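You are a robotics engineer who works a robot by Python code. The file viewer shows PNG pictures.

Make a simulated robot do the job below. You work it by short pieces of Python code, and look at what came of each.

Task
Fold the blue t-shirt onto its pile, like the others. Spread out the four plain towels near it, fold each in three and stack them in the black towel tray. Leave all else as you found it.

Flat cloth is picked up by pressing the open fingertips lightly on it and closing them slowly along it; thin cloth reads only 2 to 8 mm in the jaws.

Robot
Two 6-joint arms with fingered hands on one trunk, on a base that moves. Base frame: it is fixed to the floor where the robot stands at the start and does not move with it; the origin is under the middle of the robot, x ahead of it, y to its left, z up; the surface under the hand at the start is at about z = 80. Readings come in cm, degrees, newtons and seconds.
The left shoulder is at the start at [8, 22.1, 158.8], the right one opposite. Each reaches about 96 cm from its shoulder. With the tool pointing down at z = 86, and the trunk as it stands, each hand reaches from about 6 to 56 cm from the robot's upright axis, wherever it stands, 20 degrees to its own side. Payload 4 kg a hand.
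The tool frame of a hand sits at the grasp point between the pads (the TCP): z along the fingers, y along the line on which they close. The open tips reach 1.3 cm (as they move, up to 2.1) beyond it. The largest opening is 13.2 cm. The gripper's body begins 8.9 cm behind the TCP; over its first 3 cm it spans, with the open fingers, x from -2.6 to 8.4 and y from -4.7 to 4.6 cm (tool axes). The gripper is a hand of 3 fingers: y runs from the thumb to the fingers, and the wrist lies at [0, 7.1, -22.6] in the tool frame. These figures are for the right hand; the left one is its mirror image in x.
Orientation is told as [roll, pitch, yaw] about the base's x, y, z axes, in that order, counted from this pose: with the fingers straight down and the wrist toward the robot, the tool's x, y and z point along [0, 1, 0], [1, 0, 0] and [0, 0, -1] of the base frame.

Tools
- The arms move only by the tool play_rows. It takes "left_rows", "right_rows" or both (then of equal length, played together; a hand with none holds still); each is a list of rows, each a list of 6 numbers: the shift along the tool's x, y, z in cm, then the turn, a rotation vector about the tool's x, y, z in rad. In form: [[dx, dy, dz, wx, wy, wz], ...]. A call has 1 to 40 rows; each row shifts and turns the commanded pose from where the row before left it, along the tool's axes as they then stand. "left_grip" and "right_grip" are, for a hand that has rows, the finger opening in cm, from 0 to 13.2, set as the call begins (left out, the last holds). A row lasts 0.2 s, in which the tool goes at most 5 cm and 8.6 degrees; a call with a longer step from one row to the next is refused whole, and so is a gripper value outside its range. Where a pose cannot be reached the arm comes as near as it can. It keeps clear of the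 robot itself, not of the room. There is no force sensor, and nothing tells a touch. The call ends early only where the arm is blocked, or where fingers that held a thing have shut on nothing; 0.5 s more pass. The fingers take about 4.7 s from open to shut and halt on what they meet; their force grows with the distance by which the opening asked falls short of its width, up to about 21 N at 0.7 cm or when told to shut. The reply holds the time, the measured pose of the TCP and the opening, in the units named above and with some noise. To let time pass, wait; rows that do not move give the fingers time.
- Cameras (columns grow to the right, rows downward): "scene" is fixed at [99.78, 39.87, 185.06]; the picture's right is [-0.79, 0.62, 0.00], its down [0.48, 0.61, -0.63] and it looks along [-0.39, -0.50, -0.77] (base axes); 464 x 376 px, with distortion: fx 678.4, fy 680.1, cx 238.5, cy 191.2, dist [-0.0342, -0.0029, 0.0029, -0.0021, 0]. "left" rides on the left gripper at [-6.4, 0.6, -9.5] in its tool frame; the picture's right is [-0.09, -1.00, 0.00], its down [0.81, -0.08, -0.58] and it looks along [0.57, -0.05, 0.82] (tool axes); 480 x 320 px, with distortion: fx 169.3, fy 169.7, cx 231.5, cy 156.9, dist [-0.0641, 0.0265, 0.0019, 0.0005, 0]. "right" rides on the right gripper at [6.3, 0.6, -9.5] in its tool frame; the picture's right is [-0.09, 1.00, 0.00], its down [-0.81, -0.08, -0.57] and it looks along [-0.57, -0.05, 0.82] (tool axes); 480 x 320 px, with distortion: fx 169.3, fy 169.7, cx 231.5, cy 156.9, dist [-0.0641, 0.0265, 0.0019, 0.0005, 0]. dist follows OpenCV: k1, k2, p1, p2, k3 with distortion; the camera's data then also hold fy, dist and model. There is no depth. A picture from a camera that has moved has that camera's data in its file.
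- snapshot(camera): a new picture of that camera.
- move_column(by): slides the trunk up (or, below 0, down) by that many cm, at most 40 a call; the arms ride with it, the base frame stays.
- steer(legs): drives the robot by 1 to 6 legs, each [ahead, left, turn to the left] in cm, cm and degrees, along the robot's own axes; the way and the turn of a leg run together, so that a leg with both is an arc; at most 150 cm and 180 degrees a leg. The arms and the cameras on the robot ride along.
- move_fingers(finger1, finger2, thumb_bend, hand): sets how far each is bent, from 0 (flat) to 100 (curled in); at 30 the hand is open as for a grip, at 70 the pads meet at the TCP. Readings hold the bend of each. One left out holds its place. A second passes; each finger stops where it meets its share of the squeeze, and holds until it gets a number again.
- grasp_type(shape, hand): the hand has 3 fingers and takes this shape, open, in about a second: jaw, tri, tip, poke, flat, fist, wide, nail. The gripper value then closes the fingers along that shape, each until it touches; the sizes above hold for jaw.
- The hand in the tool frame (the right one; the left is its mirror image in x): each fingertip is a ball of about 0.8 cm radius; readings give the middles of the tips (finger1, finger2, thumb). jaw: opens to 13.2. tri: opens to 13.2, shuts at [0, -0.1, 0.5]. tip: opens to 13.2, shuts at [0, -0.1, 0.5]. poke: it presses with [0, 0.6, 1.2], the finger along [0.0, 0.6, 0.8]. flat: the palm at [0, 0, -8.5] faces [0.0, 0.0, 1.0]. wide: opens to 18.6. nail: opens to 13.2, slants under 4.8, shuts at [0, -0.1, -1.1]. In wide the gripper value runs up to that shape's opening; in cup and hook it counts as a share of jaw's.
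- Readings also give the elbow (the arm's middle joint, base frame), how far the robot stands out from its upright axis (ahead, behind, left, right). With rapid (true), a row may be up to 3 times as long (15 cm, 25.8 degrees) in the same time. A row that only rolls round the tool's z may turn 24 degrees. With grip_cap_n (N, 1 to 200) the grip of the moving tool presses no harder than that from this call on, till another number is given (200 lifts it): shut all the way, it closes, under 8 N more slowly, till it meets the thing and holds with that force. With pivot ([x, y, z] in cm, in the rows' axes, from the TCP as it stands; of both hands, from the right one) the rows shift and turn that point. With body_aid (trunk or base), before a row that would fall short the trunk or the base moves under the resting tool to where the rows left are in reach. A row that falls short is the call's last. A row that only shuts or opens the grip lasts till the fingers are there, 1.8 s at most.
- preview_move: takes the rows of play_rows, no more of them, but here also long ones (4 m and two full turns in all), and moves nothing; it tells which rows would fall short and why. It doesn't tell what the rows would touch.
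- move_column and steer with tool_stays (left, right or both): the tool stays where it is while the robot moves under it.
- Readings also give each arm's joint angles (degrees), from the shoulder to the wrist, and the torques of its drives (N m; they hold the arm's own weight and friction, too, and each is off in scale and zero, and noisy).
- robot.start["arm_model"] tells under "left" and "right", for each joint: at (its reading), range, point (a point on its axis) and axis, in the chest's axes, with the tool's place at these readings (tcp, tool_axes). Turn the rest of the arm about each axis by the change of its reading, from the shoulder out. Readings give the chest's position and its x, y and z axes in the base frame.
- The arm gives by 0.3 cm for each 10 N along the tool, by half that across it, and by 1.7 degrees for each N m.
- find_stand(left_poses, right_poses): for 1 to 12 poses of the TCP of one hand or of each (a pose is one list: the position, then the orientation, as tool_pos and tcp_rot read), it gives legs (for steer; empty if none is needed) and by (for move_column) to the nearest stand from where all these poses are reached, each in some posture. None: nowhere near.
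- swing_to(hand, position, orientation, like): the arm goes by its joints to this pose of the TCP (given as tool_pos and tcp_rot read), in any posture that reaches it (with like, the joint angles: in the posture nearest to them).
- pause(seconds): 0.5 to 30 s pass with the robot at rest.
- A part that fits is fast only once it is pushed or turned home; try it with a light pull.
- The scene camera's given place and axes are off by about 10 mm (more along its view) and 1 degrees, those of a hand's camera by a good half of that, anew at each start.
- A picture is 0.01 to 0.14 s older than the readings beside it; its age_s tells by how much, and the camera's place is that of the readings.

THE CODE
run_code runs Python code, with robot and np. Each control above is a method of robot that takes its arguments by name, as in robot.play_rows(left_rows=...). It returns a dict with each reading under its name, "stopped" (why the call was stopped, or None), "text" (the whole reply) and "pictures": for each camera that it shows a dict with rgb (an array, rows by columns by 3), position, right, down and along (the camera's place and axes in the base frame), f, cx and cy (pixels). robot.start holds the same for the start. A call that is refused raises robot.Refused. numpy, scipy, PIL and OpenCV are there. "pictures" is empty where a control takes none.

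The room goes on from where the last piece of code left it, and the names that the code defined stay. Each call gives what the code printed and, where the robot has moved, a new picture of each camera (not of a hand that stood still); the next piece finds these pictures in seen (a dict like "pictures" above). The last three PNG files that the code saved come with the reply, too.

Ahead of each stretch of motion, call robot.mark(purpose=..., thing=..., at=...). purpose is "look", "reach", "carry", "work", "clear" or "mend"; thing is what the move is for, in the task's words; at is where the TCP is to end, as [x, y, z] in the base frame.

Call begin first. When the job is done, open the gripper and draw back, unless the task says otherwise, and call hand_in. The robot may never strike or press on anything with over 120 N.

Request:
begin()

```text
The code runs in /workdir/runs/start0.
time: 0.0
left_tool_pos: [47.92, 10.47, 89.89]
left_tcp_rot: [0.0, 0.1, 0.0]
left_finger_gap: 13.2
left_shape: jaw
left_bend: [30.0, 30.0, 30.0]
left_fingertips: [[-1.17, 7.43, 0.43], [1.17, 7.38, 0.55], [-0.02, -7.51, 0.48]]
left_joint angles: [-13.9, 19.2, 0.0, 56.7, 9.8, -114.8, 14.8]
left_joint torques: [0.63, 13.41, 0.64, 6.12, 0.05, -0.47, 0.03]
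left_elbow: [23.4, 18.3, 124.6]
right_tool_pos: [48.65, -29.22, 89.78]
right_tcp_rot: [0.0, 0.0, 0.0]
right_finger_gap: 13.2
right_shape: jaw
right_bend: [30.0, 30.0, 30.0]
right_fingertips: [[1.29, 7.4, 0.43], [-1.17, 7.4, 0.47], [0.05, -7.47, 0.45]]
right_joint angles: [8.5, 18.8, 0.0, 57.2, -6.0, -115.4, -9.1]
right_joint torques: [-0.09, 14.19, 0.58, 6.47, -0.1, -0.56, -0.1]
right_elbow: [23.5, -24.4, 124.5]
trunk travel left (down, up): [-84.0, 0.0]
robot x, y, heading: [0.03, 0.36, -0.1]
stands out: [62.0, 29.0, 31.0, 34.0]
chest position: [0.42, -0.08, 158.74]
chest axes: [[1.0, 0.0, -0.0026], [0.0, 1.0, 0.0005], [0.0026, -0.0005, 1.0]]
at 0 s; pictures: scene, right, left
```

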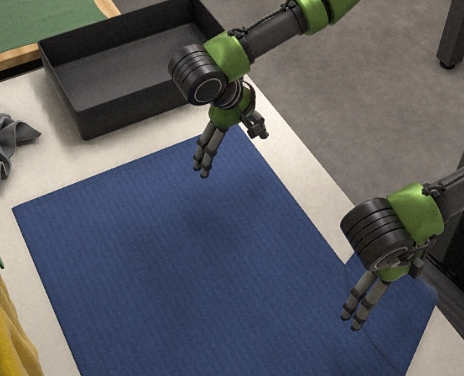

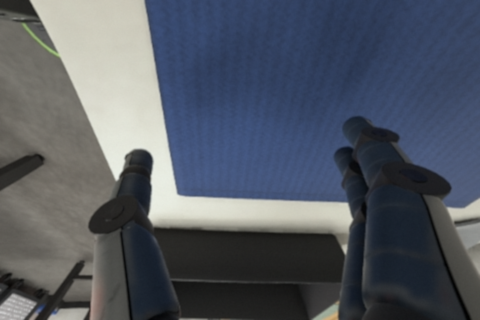

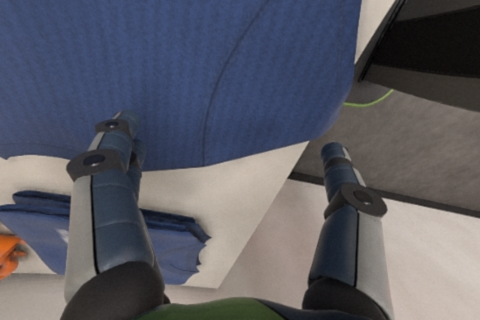

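```python
import numpy as np, cv2, json
from PIL import Image
s=robot.start
print(s.keys())
for k,p in s['pictures'].items():
    print(k,{a:(b if a!='rgb' else b.shape) for a,b in p.items()})
print(s['arm_model'])
for k in ['scene','left','right']:
    im=Image.fromarray(s['pictures'][k]['rgb']); im.resize((im.width*3,im.height*3),Image.LANCZOS).save(f'{k}.png')
print([m for m in dir(robot) if not m.startswith('_')])
```

```text
dict_keys(['stopped', 'text', 'time', 'left_tool_pos', 'left_tcp_rot', 'left_finger_gap', 'left_shape', 'left_bend', 'left_fingertips', 'left_joint angles', 'left_joint torques', 'left_elbow', 'right_tool_pos', 'right_tcp_rot', 'right_finger_gap', 'right_shape', 'right_bend', 'right_fingertips', 'right_joint angles', 'right_joint torques', 'right_elbow', 'trunk travel left (down, up)', 'robot x, y, heading', 'stands out', 'chest position', 'chest axes', 'pictures', 'arm_model'])
scene {'position': array([ 99.78,  39.87, 185.06]), 'right': array([-0.7857,  0.6186,  0.    ]), 'down': array([ 0.4794,  0.6089, -0.6321]), 'along': array([-0.391 , -0.4966, -0.7749]), 'f': 678.4, 'cx': 238.5, 'cy': 191.2, 'fy': 680.1, 'dist': array([-0.0342, -0.0029,  0.0029, -0.0021,  0.    ]), 'model': 'radial', 'age_s': 0.104, 'rgb': (376, 464, 3)}
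right {'position': array([ 49.31, -22.93,  99.3 ]), 'right': array([ 9.957e-01, -9.290e-02, -2.000e-04]), 'down': array([-0.0759, -0.8146,  0.575 ]), 'along': array([-0.0536, -0.5725, -0.8182]), 'f': 169.3, 'cx': 231.5, 'cy': 156.9, 'fy': 169.7, 'dist': array([-0.0641,  0.0265,  0.0019,  0.0005,  0.    ]), 'model': 'radial', 'age_s': 0.039, 'rgb': (320, 480, 3)}
left {'position': array([48.49,  4.19, 99.4 ]), 'right': array([-0.9957, -0.0923,  0.0029]), 'down': array([-0.0739,  0.8146,  0.5752]), 'along': array([-0.0555,  0.5726, -0.818 ]), 'f': 169.3, 'cx': 231.5, 'cy': 156.9, 'fy': 169.7, 'dist': array([-0.0641,  0.0265,  0.0019,  0.0005,  0.    ]), 'model': 'radial', 'age_s': 0.043, 'rgb': (320, 480, 3)}
{'left': {'at': [-13.89, 19.18, 0.0, 56.75, 9.79, -114.76, 14.82], 'range': [[-107.0, 107.0], [-66.0, 124.0], [0.0, 0.0], [2.0, 147.0], [-164.0, 164.0], [-115.0, 115.0], [-172.0, 172.0]], 'point': [[7.55, 22.16, 10.38], [7.58, 22.16, 0.02], [11.2, 21.27, -10.59], [23.11, 18.32, -34.1], [32.54, 15.99, -40.42], [54.45, 10.58, -46.01], [49.97, 10.57, -51.39]], 'axis': [[-0.0026, 0.0005, 1.0], [-0.24, -0.9708, -0.0002], [0.0, 0.0, 0.0], [-0.24, -0.9708, -0.0002], [-0.9423, 0.233, 0.2405], [-0.1969, -0.9665, 0.1649], [0.6407, 0.0005, 0.7678]], 'slides': [False, False, False, False, False, False, False], 'tcp': [47.44, 10.56, -68.6], 'tool_axes': [[0.0005, 1.0, -0.001], [1.0, -0.0005, 0.0028], [0.0028, -0.001, -1.0]]}, 'right': {'at': [8.51, 18.82, 0.0, 57.17, -6.01, -115.4, -9.12], 'range': [[-107.0, 107.0], [-66.0, 124.0], [0.0, 0.0], [2.0, 147.0], [-164.0, 164.0], [-115.0, 115.0], [-172.0, 172.0]], 'point': [[7.55, -22.0, 10.41], [7.58, -22.01, 0.04], [11.2, -22.55, -10.59], [23.19, -24.35, -34.18], [32.8, -25.78, -40.49], [55.13, -29.13, -46.06], [50.66, -29.13, -51.45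]], 'axis': [[0.0026, -0.0005, -1.0], [-0.148, -0.989, 0.0001], [0.0, 0.0, 0.0], [-0.148, -0.989, 0.0001], [0.9602, -0.1437, -0.2395], [-0.1224, -0.9873, 0.1018], [-0.6387, -0.0002, -0.7695]], 'slides': [False, False, False, False, False, False, False], 'tcp': [48.18, -29.14, -68.66], 'tool_axes': [[0.0004, 1.0, -0.0005], [1.0, -0.0004, 0.0054], [0.0054, -0.0005, -1.0]]}}
['Refused', 'start']
at 0 s; pictures: scene.png, left.png, right.png
```

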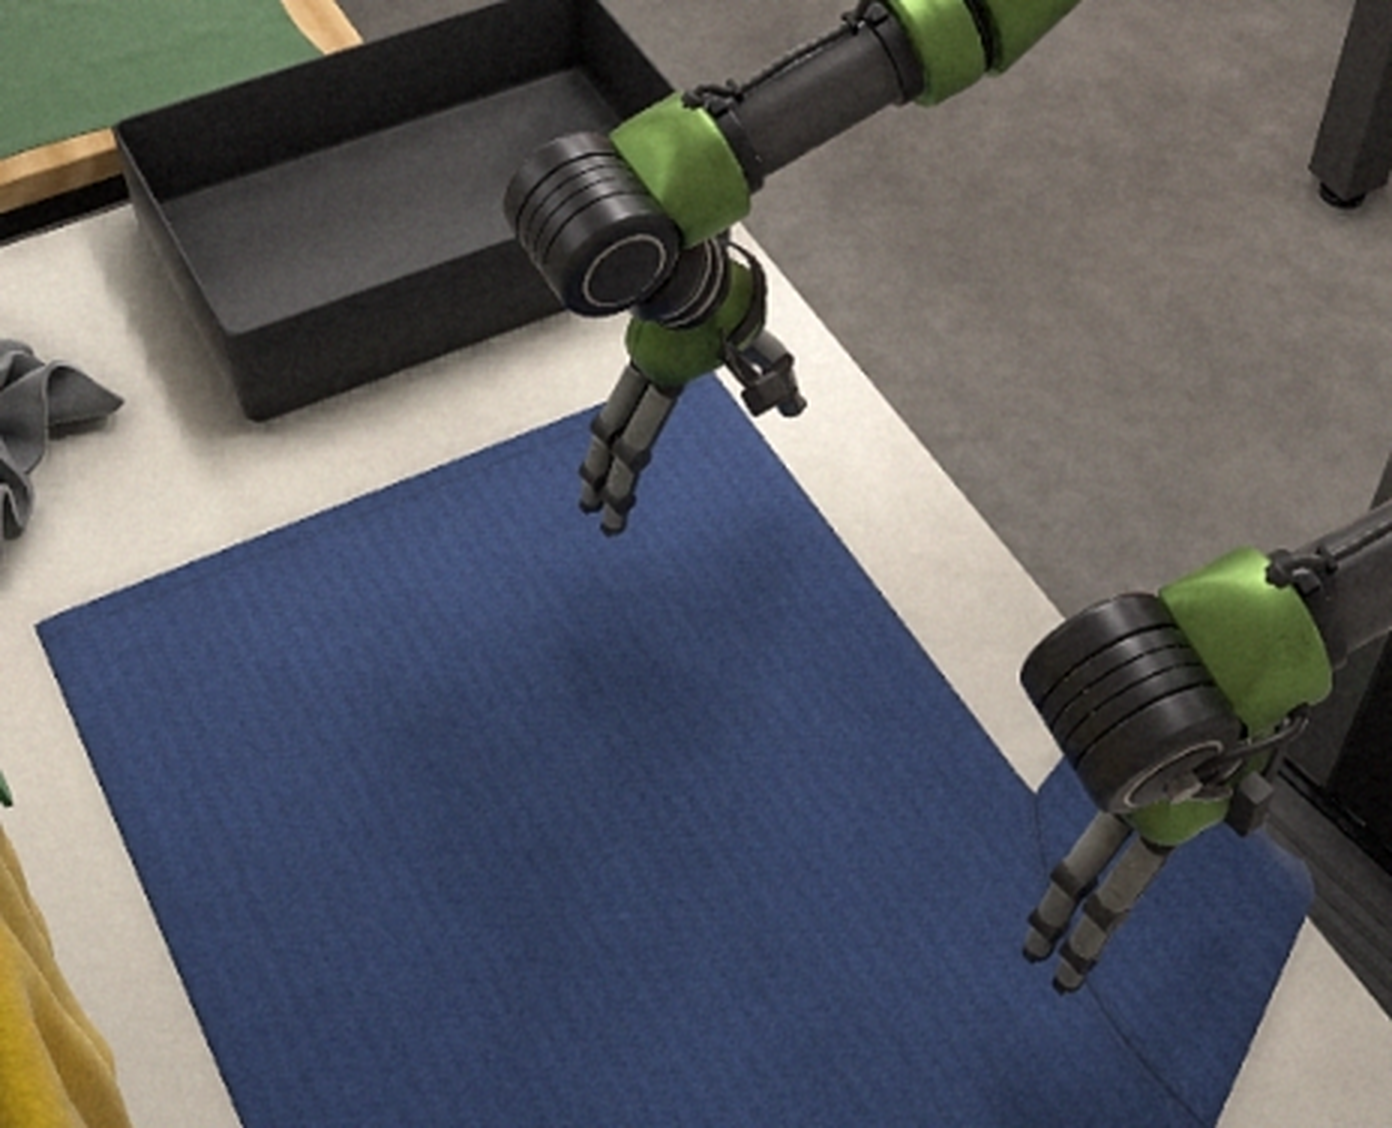

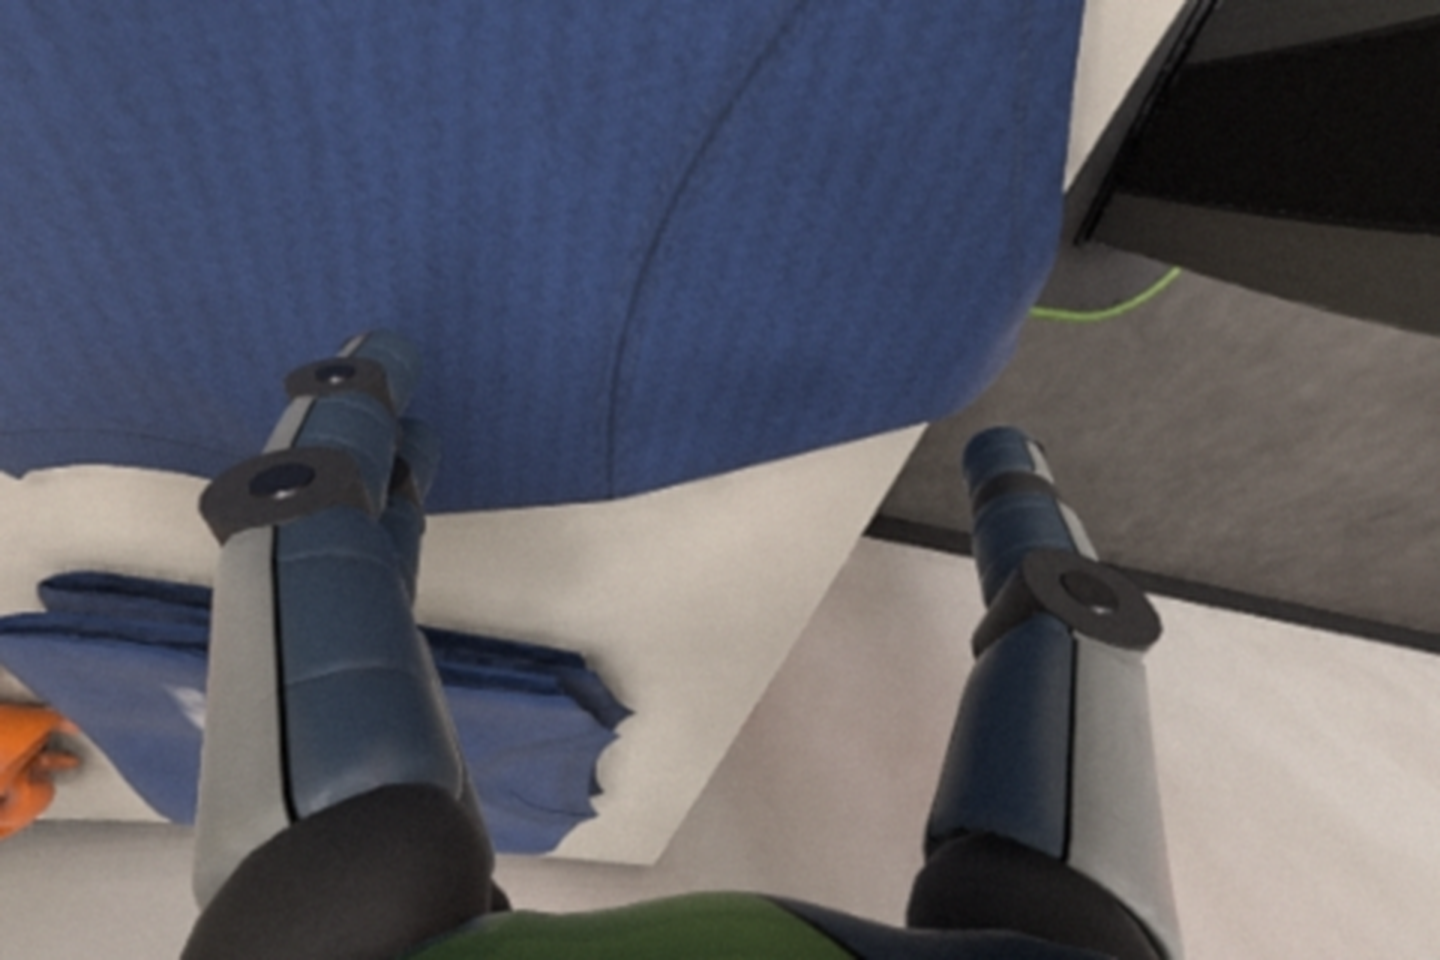

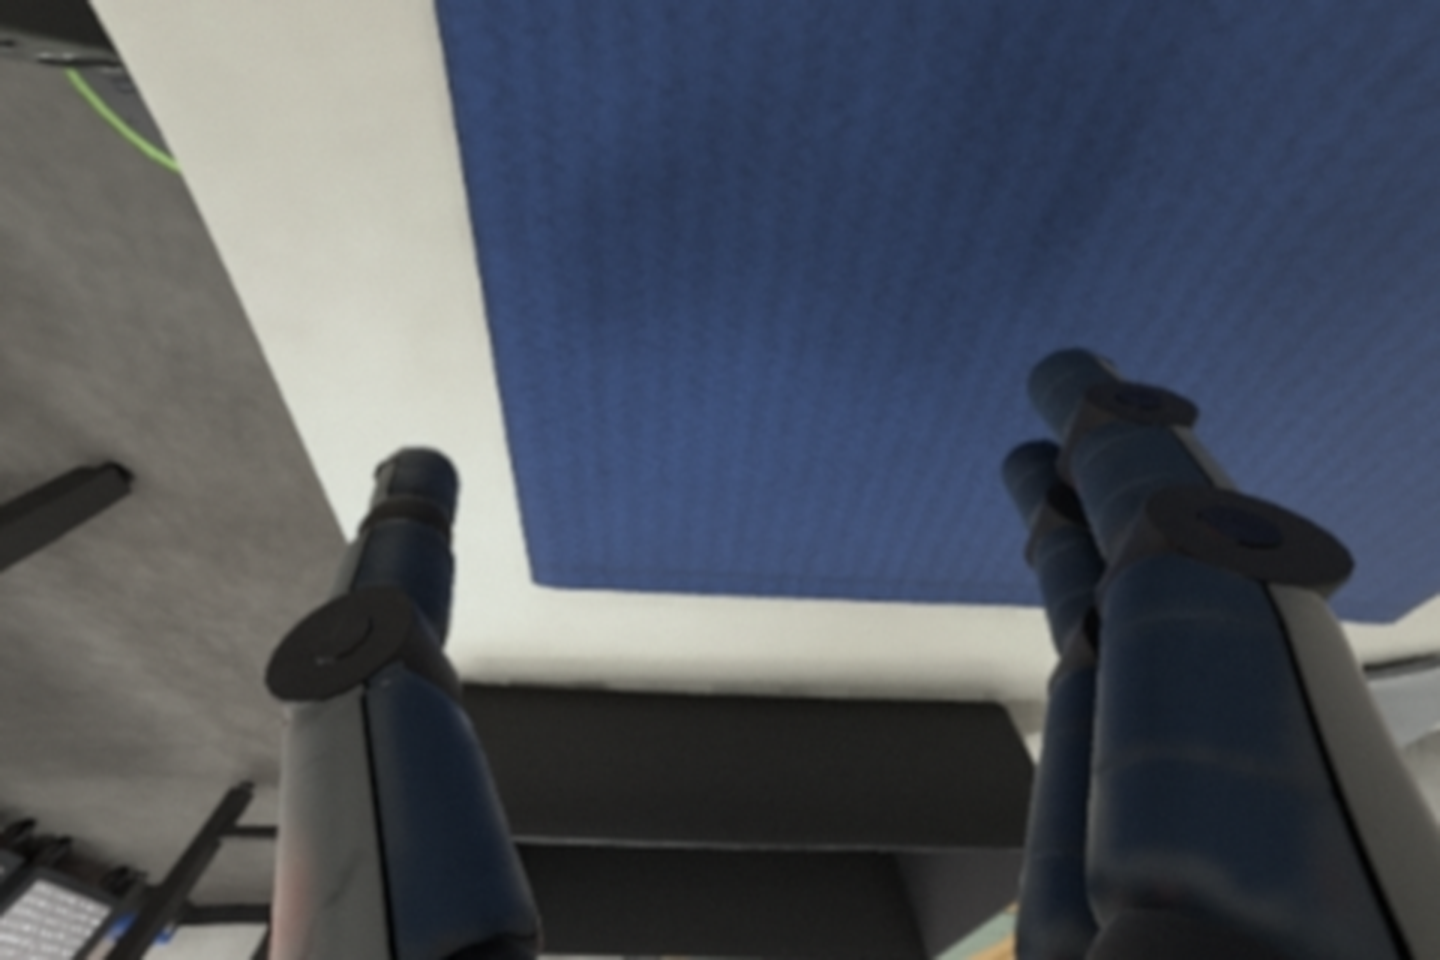

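```python
from scipy.spatial.transform import Rotation as Rot
from PIL import ImageDraw
def Kof(p): return np.array([[p['f'],0,p['cx']],[0,p['fy'],p['cy']],[0,0,1.]])
def Rc(p): return np.array([p['right'],p['down'],p['along']],float)
def proj(p,P):
    P=np.atleast_2d(np.array(P,float)); c=(P-p['position'])@Rc(p).T
    z=c[:,2]; x=c[:,0]/z; y=c[:,1]/z; r2=x*x+y*y
    k1,k2,p1,p2,k3=p['dist']
    f=1+k1*r2+k2*r2**2+k3*r2**3
    xd=x*f+2*p1*x*y+p2*(r2+2*x*x); yd=y*f+p1*(r2+2*y*y)+2*p2*x*y
    uv=np.stack([xd*p['f']+p['cx'],yd*p['fy']+p['cy']],1)
    uv[(z<=0.1)|(r2>(4.5 if p['f']<300 else 0.5))]=-1e4
    return uv
def ray(p,u,v):
    n=cv2.undistortPointsIter(np.array([[[u,v]]],float),Kof(p),np.array(p['dist'],float),None,None,(3,50,1e-9))[0,0]
    d=Rc(p).T@np.array([n[0],n[1],1.]); return d/np.linalg.norm(d)
def bp(p,u,v,z=80):
    d=ray(p,u,v); t=(z-p['position'][2])/d[2]; return np.array(p['position'])+t*d
def tri(obs):
    A=np.zeros((3,3));b=np.zeros(3)
    for p,u,v in obs:
        d=ray(p,u,v);M=np.eye(3)-np.outer(d,d);A+=M;b+=M@p['position']
    X=np.linalg.solve(A,b)
    return X,[np.round(proj(p,X)[0]-[u,v],1) for p,u,v in obs]
def ortho(p,xr=(20,130),yr=(-90,90),z=80,sc=7,grid=10,name=None):
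    xs=np.arange(xr[1],xr[0],-1/sc); ys=np.arange(yr[1],yr[0],-1/sc)
    X,Y=np.meshgrid(xs,ys,indexing='ij')
    uv=proj(p,np.stack([X.ravel(),Y.ravel(),np.full(X.size,z)],1)).astype(np.float32)
    im=cv2.remap(p['rgb'],uv[:,0].reshape(X.shape),uv[:,1].reshape(X.shape),cv2.INTER_CUBIC)
    if grid:
        im=drawgrid(im,xr,yr,sc,grid)
    if name: Image.fromarray(im).save(name)
    return im
def drawgrid(im,xr,yr,sc,grid):
    ov=im.copy()
    for x in np.arange(np.ceil(xr[0]/grid)*grid,xr[1]+.01,grid):
        r=int(round((xr[1]-x)*sc)); cv2.line(ov,(0,r),(im.shape[1],r),(255,255,0),1)
    for y in np.arange(np.ceil(yr[0]/grid)*grid,yr[1]+.01,grid):
        c=int(round((yr[1]-y)*sc)); cv2.line(ov,(c,0),(c,im.shape[0]),(255,255,0),1)
    im=cv2.addWeighted(im,0.75,ov,0.25,0)
    for x in np.arange(np.ceil(xr[0]/grid)*grid,xr[1]+.01,grid):
        r=int(round((xr[1]-x)*sc)); cv2.putText(im,f'{x:.0f}',(2,r-2),0,0.45,(255,60,60),1)
    for y in np.arange(np.ceil(yr[0]/grid)*grid,yr[1]+.01,grid):
        c=int(round((yr[1]-y)*sc)); cv2.putText(im,f'{y:.0f}',(c+2,12),0,0.45,(255,60,60),1)
    return im
def big(p,name,k=3,box=None):
    im=Image.fromarray(p['rgb'])
    if box: im=im.crop(box)
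    im.resize((int(im.width*k),int(im.height*k)),Image.LANCZOS).save(name)
P0=s['pictures']
for k in P0: ortho(P0[k],name=f'o_{k}.png')
for uv in [(12,208),(345,264),(437,303),(405,375),(82,375),(85,139),(80,111),(38,42),(245,75),(464,339)]: print(uv,bp(P0['scene'],*uv).round(1))
```

```text
(12, 208) [ 84.3 -51.7  80. ]
(345, 264) [42.  -1.8 80. ]
(437, 303) [34.9 14.2 80. ]
(405, 375) [49.3 20.  80. ]
(82, 375) [ 90.9 -12.9  80. ]
(85, 139) [ 63.6 -59.   80. ]
(80, 111) [ 60.2 -67.2  80. ]
(38, 42) [ 56.2 -94.8  80. ]
(245, 75) [ 24.  -53.9  80. ]
(464, 339) [36.5 21.8 80. ]
at 0 s; pictures: o_scene.png, o_right.png, o_left.png
```

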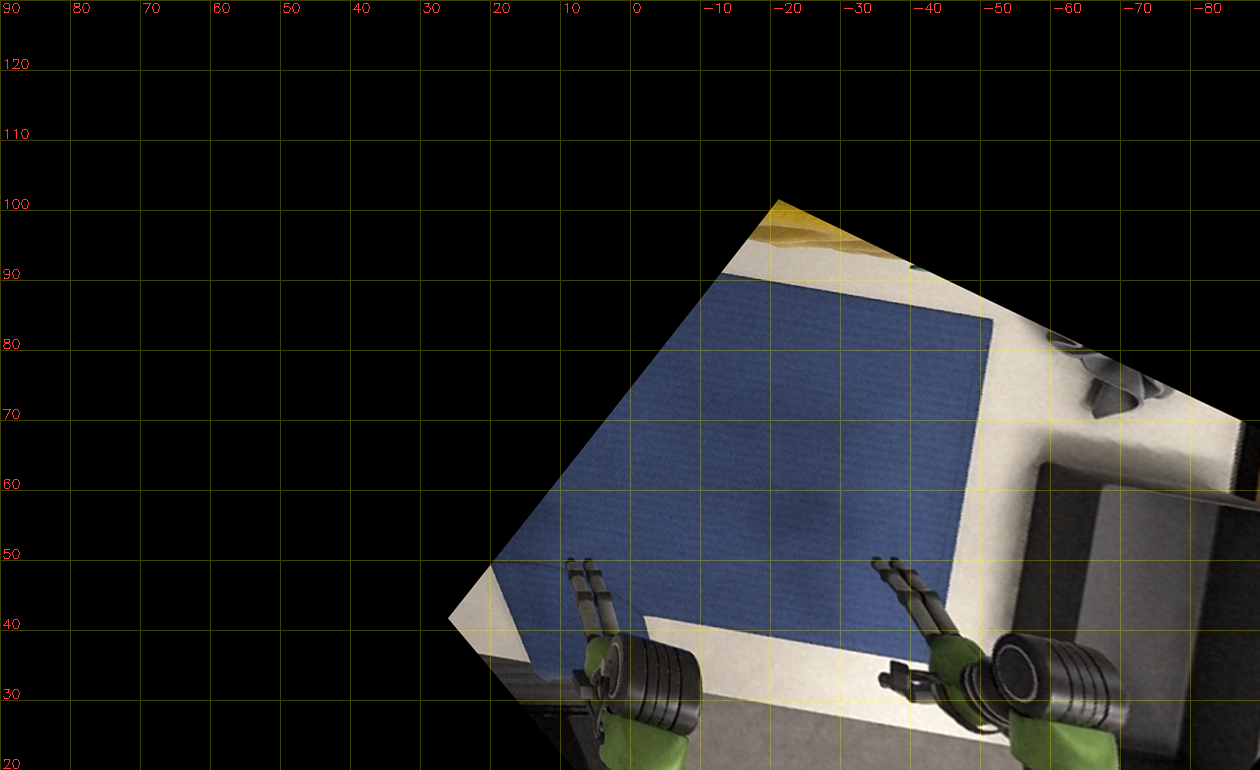

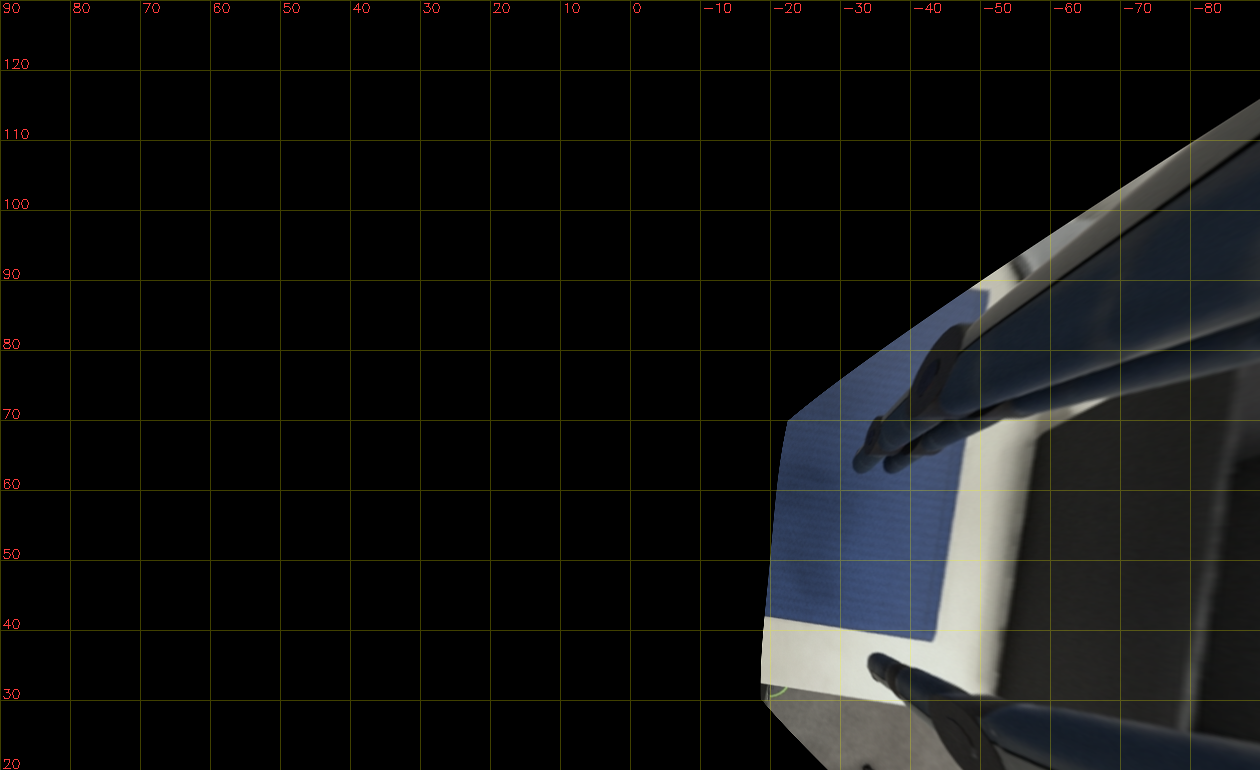

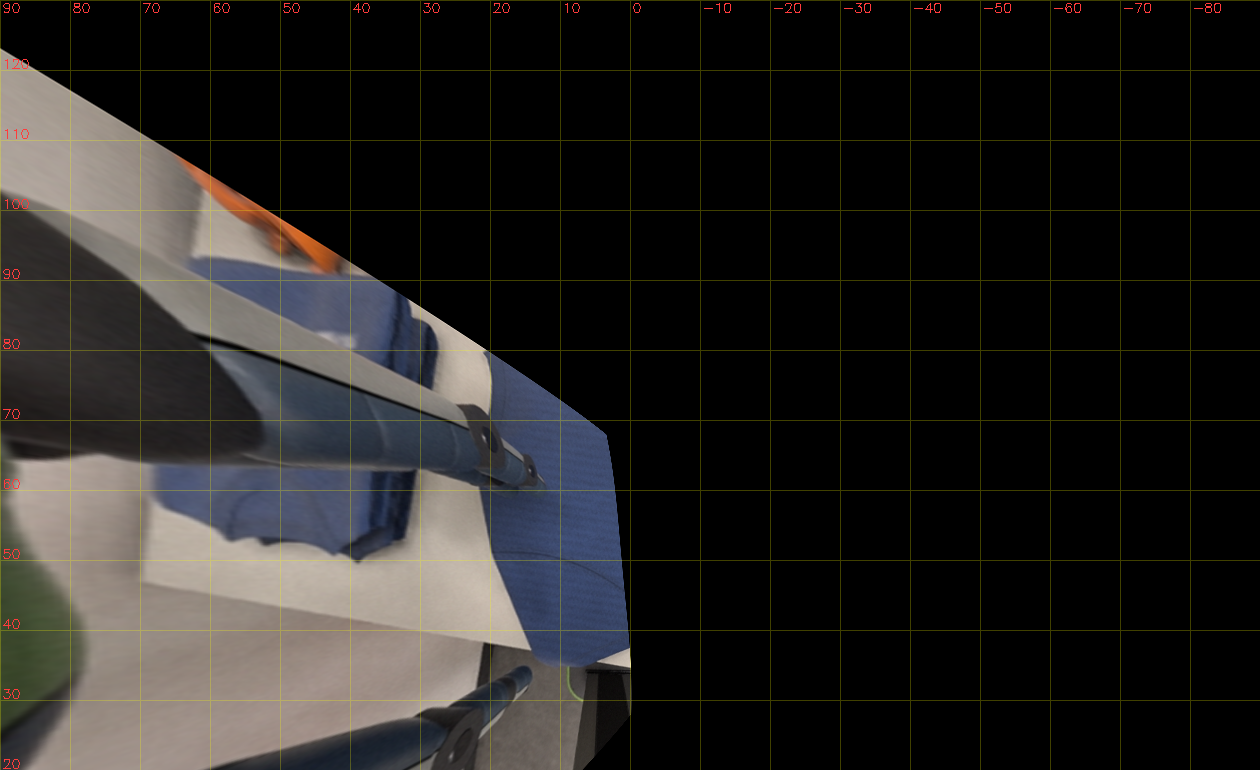

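```python
from scipy.optimize import least_squares
AM=s['arm_model']
R0=np.array([[0,1,0],[1,0,0],[0,0,-1.]]).T
def RPY(r,p,y): return Rot.from_euler('xyz',[r,p,y],degrees=True).as_matrix()@R0
def toRPY(R): return Rot.from_matrix(R@R0.T).as_euler('xyz',degrees=True)
def rodr(a,t):
    K=np.array([[0,-a[2],a[1]],[a[2],0,-a[0]],[-a[1],a[0],0]]); return np.eye(3)+np.sin(t)*K+(1-np.cos(t))*K@K
IDX=[0,1,3,4,5,6]
MD={}
for h in AM:
    m=AM[h]; U,_,Vt=np.linalg.svd(np.array(m['tool_axes']).T)
    MD[h]=dict(at=np.array(m['at'])[IDX],rg=np.array(m['range'])[IDX],pt=np.array(m['point'])[IDX],ax=np.array([np.array(m['axis'][i])/np.linalg.norm(m['axis'][i]) for i in IDX]),tcp=np.array(m['tcp']),R=U@Vt)
def fk(h,q,full=False):
    m=MD[h]; R=np.eye(3); t=np.zeros(3); pts=[];axs=[]
    for i in range(6):
        pts.append(R@m['pt'][i]+t); axs.append(R@m['ax'][i])
        Ri=rodr(m['ax'][i],np.radians(q[i]-m['at'][i])); t=t+R@(m['pt'][i]-Ri@m['pt'][i]); R=R@Ri
    p=R@m['tcp']+t; Rt=R@m['R']
    return (p,Rt,np.array(pts),np.array(axs)) if full else (p,Rt)
def ik(h,p,R,q0,it=60):
    m=MD[h]; q=np.array(q0,float)
    for _ in range(it):
        pp,RR,pts,axs=fk(h,q,True)
        e=np.r_[p-pp,20*Rot.from_matrix(R@RR.T).as_rotvec()]
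        if np.linalg.norm(e)<0.02: break
        J=np.vstack([np.cross(axs,pp-pts).T,20*axs.T])
        dq=np.degrees(J.T@np.linalg.solve(J@J.T+1.0*np.eye(6),e))
        dq*=min(1,20/max(1e-9,np.abs(dq).max()))
        q=np.clip(q+dq,m['rg'][:,0],m['rg'][:,1])
    return q,np.linalg.norm(e)
def chest(st): return np.array(st['chest position']),np.array(st['chest axes']).T
def stand(x,y,hd,z): return np.array([x+0.4,y,z]),Rot.from_euler('z',hd,degrees=True).as_matrix()
def ikw(h,p,R,C,q0): 
    return ik(h,C[1].T@(np.array(p,float)-C[0]),C[1].T@R,q0)
def qof(st,h): return np.array(st[h+'_joint angles'])[IDX]
def ikall(h,p,R,C,n=14):
    rng=np.random.default_rng(0); m=MD[h]; out=[]
    for i in range(n):
        q0=m['at'] if i==0 else np.r_[rng.uniform(-40,40),rng.uniform(0,70),rng.uniform(20,100),rng.uniform(-160,160),rng.uniform(-100,100),rng.uniform(-170,170)]
        q,e=ikw(h,p,R,C,q0)
        if e<0.3 and not any(np.abs(q-o).max()<3 for o in out): out.append(q)
    return [o.round(0) for o in out]
for z in [158.7,145,130,120]:
  for pitch,yaw in [(0,0),(-20,0),(-40,0),(0,90),(0,-90),(0,180)]:
    ok=[]
    for x in range(25,111,5):
        sol=ikall('right',[x,-22,81],RPY(0,pitch,yaw),stand(0,0,0,z),n=5)
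        if sol: ok.append(x)
    print(z,pitch,yaw,ok)
print(RPY(0,-20,0))
```

```text
158.7 0 0 [25, 30, 35, 40, 45]
158.7 -20 0 [25, 30, 35, 40, 45, 50, 55]
158.7 -40 0 [25, 30, 35, 40, 45, 50, 55, 60]
158.7 0 90 [25, 30, 35, 40, 45, 50]
158.7 0 -90 [25, 30, 35, 40, 45, 50]
158.7 0 180 []
145 0 0 [60]
145 -20 0 [25, 30, 35, 40, 45, 50, 55, 60, 65]
145 -40 0 [25, 30, 35, 40, 45, 50, 55, 60, 65, 70, 75]
145 0 90 [25, 30, 35, 40, 45, 50, 55, 60, 65]
145 0 -90 [25, 30, 35, 40, 45, 50, 55, 60, 65]
145 0 180 []
130 0 0 []
130 -20 0 [75]
130 -40 0 [25, 30, 35, 40, 45, 50, 55, 60, 65, 70, 75, 80]
130 0 90 [45, 50, 55, 60, 65, 70, 75]
130 0 -90 [45, 50, 55, 60, 65, 70, 75]
130 0 180 []
120 0 0 []
120 -20 0 []
120 -40 0 [75, 80, 85]
120 0 90 [65, 70, 75]
120 0 -90 [65, 70, 75]
120 0 180 []
[[ 0.          0.93969262  0.34202014]
 [ 1.          0.          0.        ]
 [ 0.          0.34202014 -0.93969262]]
at 0 s; pictures: none, as the robot has not moved
```

```python
from scipy.spatial.transform import Slerp
from scipy.interpolate import PchipInterpolator
ST=s
def pose(h,st=None):
    st=st or ST
    return np.array(st[h+'_tool_pos'],float),RPY(*st[h+'_tcp_rot'])
def ang(Ra,Rb): return np.degrees(np.linalg.norm(Rot.from_matrix(Ra.T@Rb).as_rotvec()))
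def slerp(Ra,Rb,t): return Ra@Rot.from_rotvec(t*Rot.from_matrix(Ra.T@Rb).as_rotvec()).as_matrix()
def mkpath(W,v=3.5,w=7.0,ease=True,smooth=True):
    """W: dict hand-> list of (p,R) waypoints incl. start (same count). returns dict hand->list of poses (incl. start)"""
    hs=list(W); n=len(W[hs[0]])
    vs=np.broadcast_to(v,(n-1,))
    seg=[max(max(np.linalg.norm(np.array(W[h][i+1][0])-W[h][i][0])/vs[i],ang(W[h][i][1],W[h][i+1][1])/w) for h in hs) for i in range(n-1)]
    T=np.r_[0,np.cumsum(np.maximum(seg,1e-3))]
    N=int(np.ceil(T[-1]))+(2 if ease and T[-1]>2.5 else 0)
    while True:
        wt=np.ones(N)
        if ease and N>4: wt[0]=wt[-1]=0.4; wt[1]=wt[-2]=0.8
        ts=np.r_[0,np.cumsum(wt)]/wt.sum()*T[-1]
        out={};ok=True
        for h in hs:
            Ps=np.array([a[0] for a in W[h]],float)
            pp=PchipInterpolator(T,Ps)(ts) if (smooth and n>2) else np.stack([np.interp(ts,T,Ps[:,k]) for k in range(3)],1)
            RR=Slerp(T,Rot.from_matrix([a[1] for a in W[h]]))(np.clip(ts,0,T[-1])).as_matrix()
            out[h]=list(zip(pp,RR))
            if np.linalg.norm(np.diff(pp,axis=0),axis=1).max()>4.9 or max(ang(RR[i],RR[i+1]) for i in range(N))>8.5: ok=False
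        if ok: return out
        N+=1
def torows(path):
    return [list(map(float,np.r_[path[i][1].T@(path[i+1][0]-path[i][0]),Rot.from_matrix(path[i][1].T@path[i+1][1]).as_rotvec()])) for i in range(len(path)-1)]
def track(h,path,C=None,q=None,verbose=False):
    C=C or chest(ST); q=qof(ST,h) if q is None else q
    worst=0;Q=[]
    for p,R in path:
        q,e=ikw(h,p,R,C,q); worst=max(worst,e);Q.append(q)
        if verbose: print(np.round(p,1),q.round(0),round(e,2))
    Q=np.array(Q)
    return dict(err=round(worst,2),end=Q[-1].round(0),step=np.abs(np.diff(Q,axis=0)).max().round(0) if len(Q)>1 else 0,lo=Q.min(0).round(0),hi=Q.max(0).round(0))
def show(st=None):
    st=st or ST
    print('t',st['time'],'stopped',st['stopped'],'base',st['robot x, y, heading'],'chest',st['chest position'])
    for h in ['left','right']: print(' ',h,st[h+'_tool_pos'],st[h+'_tcp_rot'],'gap',st[h+'_finger_gap'],'q',qof(st,h).tolist())
def upd(r):
    global ST
    ST={**ST,**{k:v for k,v in r.items()}}
    return r
CAM={'right':(np.array([6.3,.6,-9.5]),np.array([[-.09,1,0],[-.81,-.08,-.57],[-.57,-.05,.82]])),'left':(np.array([-6.4,.6,-9.5]),np.array([[-.09,-1,0],[.81,-.08,-.58],[.57,-.05,.82]]))}
def RZ(a): return Rot.from_euler('z',a,degrees=True).as_matrix()
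def RY(a): return Rot.from_euler('y',a,degrees=True).as_matrix()
def RX(a): return Rot.from_euler('x',a,degrees=True).as_matrix()
def ORI(yaw,tilt=0,az=0):
    "tool yaw about vertical, then fingers tilted by `tilt` deg toward azimuth az"
    return RZ(az)@RY(-tilt)@RZ(-az)@RPY(0,0,yaw)
for h,sg in [('left',1),('right',-1)]:
  for yaw,tilt,az in [(90*sg,55,0),(70*sg,55,0),(-90*sg,10,0),(0,45,-40*sg)]:
    p=np.array([62,sg*28-3,135.]);R=ORI(yaw,tilt,az)
    pa=mkpath({h:[pose(h),(p,R)]})[h]
    print(h,yaw,tilt,az,len(pa),track(h,pa),'cam',(p+R@CAM[h][0]).round(0),(R@CAM[h][1][2]).round(2),(R@CAM[h][1][1]).round(2))
```

```text
left 90 55 0 18 {'err': np.float64(4.04), 'end': array([ 16.,  14., 128.,  52., -95.,  81.]), 'step': np.float64(8.0), 'lo': array([ -14.,    9.,   55.,   10., -115.,   15.]), 'hi': array([ 16.,  20., 128.,  54., -95.,  81.])} cam [ 58.  26. 146.] [ 0.34 -0.05 -0.94] [-0.94 -0.08 -0.33]
left 70 55 0 18 {'err': np.float64(4.96), 'end': array([  15.,   18.,  127.,   48., -108.,   68.]), 'step': np.float64(9.0), 'lo': array([ -14.,    9.,   55.,   10., -115.,   15.]), 'hi': array([  15.,   20.,  127.,   48., -108.,   68.])} cam [ 58.  23. 146.] [ 0.35  0.15 -0.92] [-0.93  0.2  -0.31]
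left -90 10 0 18 {'err': np.float64(13.72), 'end': array([  -5.,   40.,  104.,  -52., -115., -119.]), 'step': np.float64(11.0), 'lo': array([ -14.,   19.,   55.,  -54., -115., -119.]), 'hi': array([  -5.,   40.,  104.,   10., -114.,   15.])} cam [ 54.  24. 143.] [ 0.7   0.05 -0.71] [0.7  0.08 0.71]
left 0 45 -40 18 {'err': np.float64(20.72), 'end': array([  21.,   37.,  109.,   54., -115.,   16.]), 'step': np.float64(8.0), 'lo': array([ -14.,   14.,   55.,   10., -115.,    5.]), 'hi': array([  21.,   37.,  112.,   54., -114.,   16.])} cam [ 56.  24. 145.] [ 0.48  0.12 -0.87] [-0.26  0.96 -0.  ]
right -90 55 0 18 {'err': np.float64(8.27), 'end': array([ 24.,  17., 124.,  59., -98.,  77.]), 'step': np.float64(7.0), 'lo': array([   8.,   14.,   56.,   -6., -115.,   -9.]), 'hi': array([ 26.,  20., 124.,  60., -98.,  77.])} cam [ 58. -32. 146.] [ 0.34  0.05 -0.94] [-0.93  0.08 -0.34]
right -70 55 0 17 {'err': np.float64(8.79), 'end': array([  23.,   20.,  123.,   54., -111.,   63.]), 'step': np.float64(8.0), 'lo': array([   8.,   14.,   56.,   -6., -115.,   -9.]), 'hi': array([  23.,   20.,  123.,   54., -111.,   63.])} cam [ 58. -29. 145.] [ 0.35 -0.15 -0.92] [-0.92 -0.2  -0.32]
right 90 10 0 17 {'err': np.float64(8.58), 'end': array([   2.,   39.,  104.,  -48., -115., -122.]), 'step': np.float64(9.0), 'lo': array([   1.,   18.,   56.,  -50., -115., -122.]), 'hi': array([   8.,   39.,  104.,   -6., -115.,   -9.])} cam [ 54. -30. 143.] [ 0.7  -0.05 -0.71] [ 0.7  -0.08  0.7 ]
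right 0 45 40 17 {'err': np.float64(22.22), 'end': array([  28.,   40.,  105.,   52., -115.,    8.]), 'step': np.float64(7.0), 'lo': array([   8.,   16.,   56.,   -6., -115.,  -16.]), 'hi': array([  28.,   40.,  107.,   52., -115.,    8.])} cam [ 56. -30. 145.] [ 0.48 -0.12 -0.87] [-0.26 -0.96 -0.01]
at 0 s; pictures: none, as the robot has not moved
```

```python
def jpath(Qs,C=None,v=4.0,w=7.5):
    """Qs: hand->list of joint waypoints (excluding the current). Joint-space path, shifted so that it starts at the measured pose"""
    C=C or chest(ST); N=5
    while True:
        wt=np.ones(N); wt[0]=wt[-1]=0.4; wt[1]=wt[-2]=0.8
        ts=np.r_[0,np.cumsum(wt)]/wt.sum(); out={};ok=True
        for h in Qs:
            Q=np.array([qof(ST,h)]+list(Qs[h])); d=np.r_[0,np.cumsum(np.linalg.norm(np.diff(Q,axis=0),axis=1)+1e-3)]; d/=d[-1]
            qq=PchipInterpolator(d,Q)(ts)
            L=[]
            p0,Rm=pose(h); pf,Rf=fk(h,Q[0]); dp=p0-(C[0]+C[1]@pf); dR=(C[1]@Rf).T@Rm
            for t,q in zip(ts,qq):
                p,R=fk(h,q); L.append((C[0]+C[1]@p+dp*(1-t),C[1]@R@slerp(np.eye(3),dR,1-t)))
            out[h]=L
            r=np.array(torows(L))
            if np.linalg.norm(r[:,:3],axis=1).max()>v or np.degrees(np.linalg.norm(r[:,3:],axis=1)).max()>w: ok=False
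        if ok: return out
        N+=1
PICS=[]
def play(paths,grip={},**kw):
    rows={h:torows(paths[h]) for h in paths}
    n=len(next(iter(rows.values()))); k=int(np.ceil(n/40)); m=int(np.ceil(n/k))
    for i in range(0,n,m):
        a={h+'_rows':rows[h][i:i+m] for h in rows}
        if i==0: a.update({h+'_grip':float(g) for h,g in grip.items()})
        r=upd(robot.play_rows(**a,**kw))
        if r['stopped']: print('STOPPED',r['stopped']); break
    for h in paths:
        e=np.linalg.norm(pose(h)[0]-paths[h][-1][0]); a=ang(pose(h)[1],paths[h][-1][1])
        if e>0.4 or a>1.5: print(f'  [{h} off by {np.round(pose(h)[0]-paths[h][-1][0],1)} {a:.1f} deg]')
    PICS.append(r.get('pictures'))
    return r
def preview(paths):
    r=robot.preview_move(**{h+'_rows':torows(paths[h]) for h in paths}); print(r['text'][:900]); return r
C=chest(ST)
qL,_=ikw('left',[62,25,135],ORI(90,55),C,[16,14,128,52,-95,81]); qR,_=ikw('right',[62,-31,135],ORI(-90,55),C,[24,17,124,59,-98,77])
pa=jpath({'left':[qL],'right':[qR]})
print(len(pa['left']),[p[0].round(0).tolist() for p in pa['left'][::3]])
preview(pa)
```

```text
20 [[48.0, 10.0, 90.0], [53.0, 11.0, 94.0], [59.0, 13.0, 101.0], [63.0, 17.0, 108.0], [65.0, 20.0, 117.0], [65.0, 23.0, 126.0], [62.0, 25.0, 134.0]]
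every row is in reach
left fingertips at the last pose, as now bent (base frame): [[63.0, 32.5, 135.7], [61.6, 32.5, 133.8], [62.2, 17.6, 134.8]]
right fingertips at the last pose, as now bent (base frame): [[62.9, -38.4, 135.8], [61.5, -38.3, 133.8], [62.2, -23.4, 134.9]]
at 0 s; pictures: scene
```

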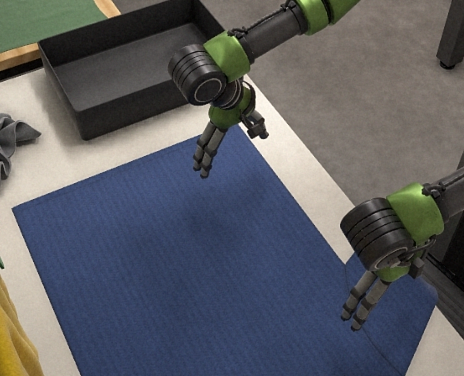

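```python
robot.mark(purpose='look',thing='the blue t-shirt, its pile and the towels',at=[62,25,135])
r=play(pa); show()
S1=r['pictures']
for k in ['left','right','scene']: big(S1[k],f'{k}.png',3)
```

```text
t 5.2 stopped None base [0.03, 0.36, -0.1] chest [0.37, -0.03, 158.74]
  left [61.9, 25.03, 135.09] [-55.0, 0.1, 90.0] gap 13.2 q [16.0, 13.9, 128.7, 52.6, -95.0, 81.7]
  right [61.86, -30.92, 135.13] [55.0, -0.2, -90.0] gap 13.2 q [24.3, 16.3, 125.1, 58.6, -98.7, 77.7]
Traceback (most recent call last):
  File "code6", line 5, in <module>
    for k in ['left','right','scene']: big(S1[k],f'{k}.png',3)
                                           ~~^^^
KeyError: 'left'
at 5 s; pictures: scene, right, left
```

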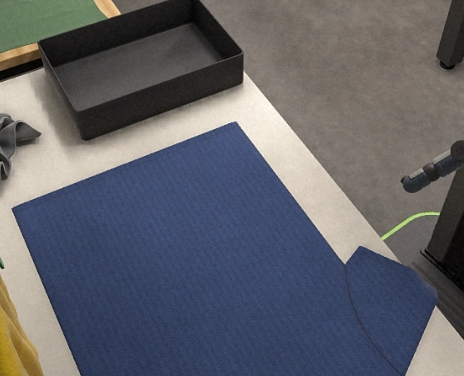

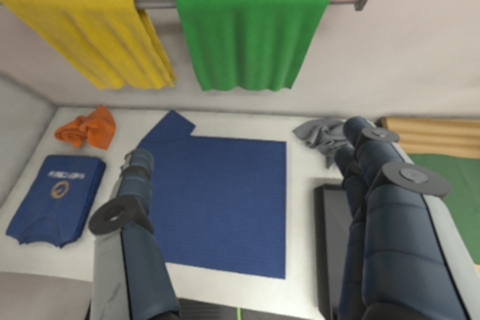

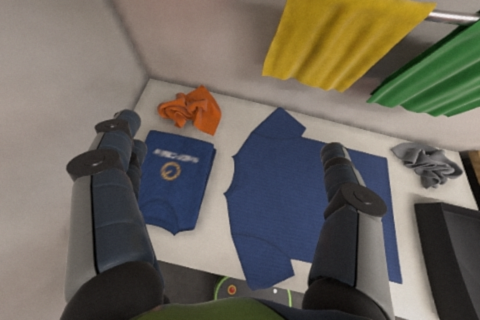

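```python
S1=dict(seen)
for k in ['left','right']: big(S1[k],f'{k}.png',3.4)
a=ortho(S1['left'],xr=(15,125),yr=(-100,85),sc=6);b=ortho(S1['right'],xr=(15,125),yr=(-100,85),sc=6)
Image.fromarray(np.vstack([a,b])).save('o.png')
```

```text
at 5 s; pictures: left.png, right.png, o.png
```

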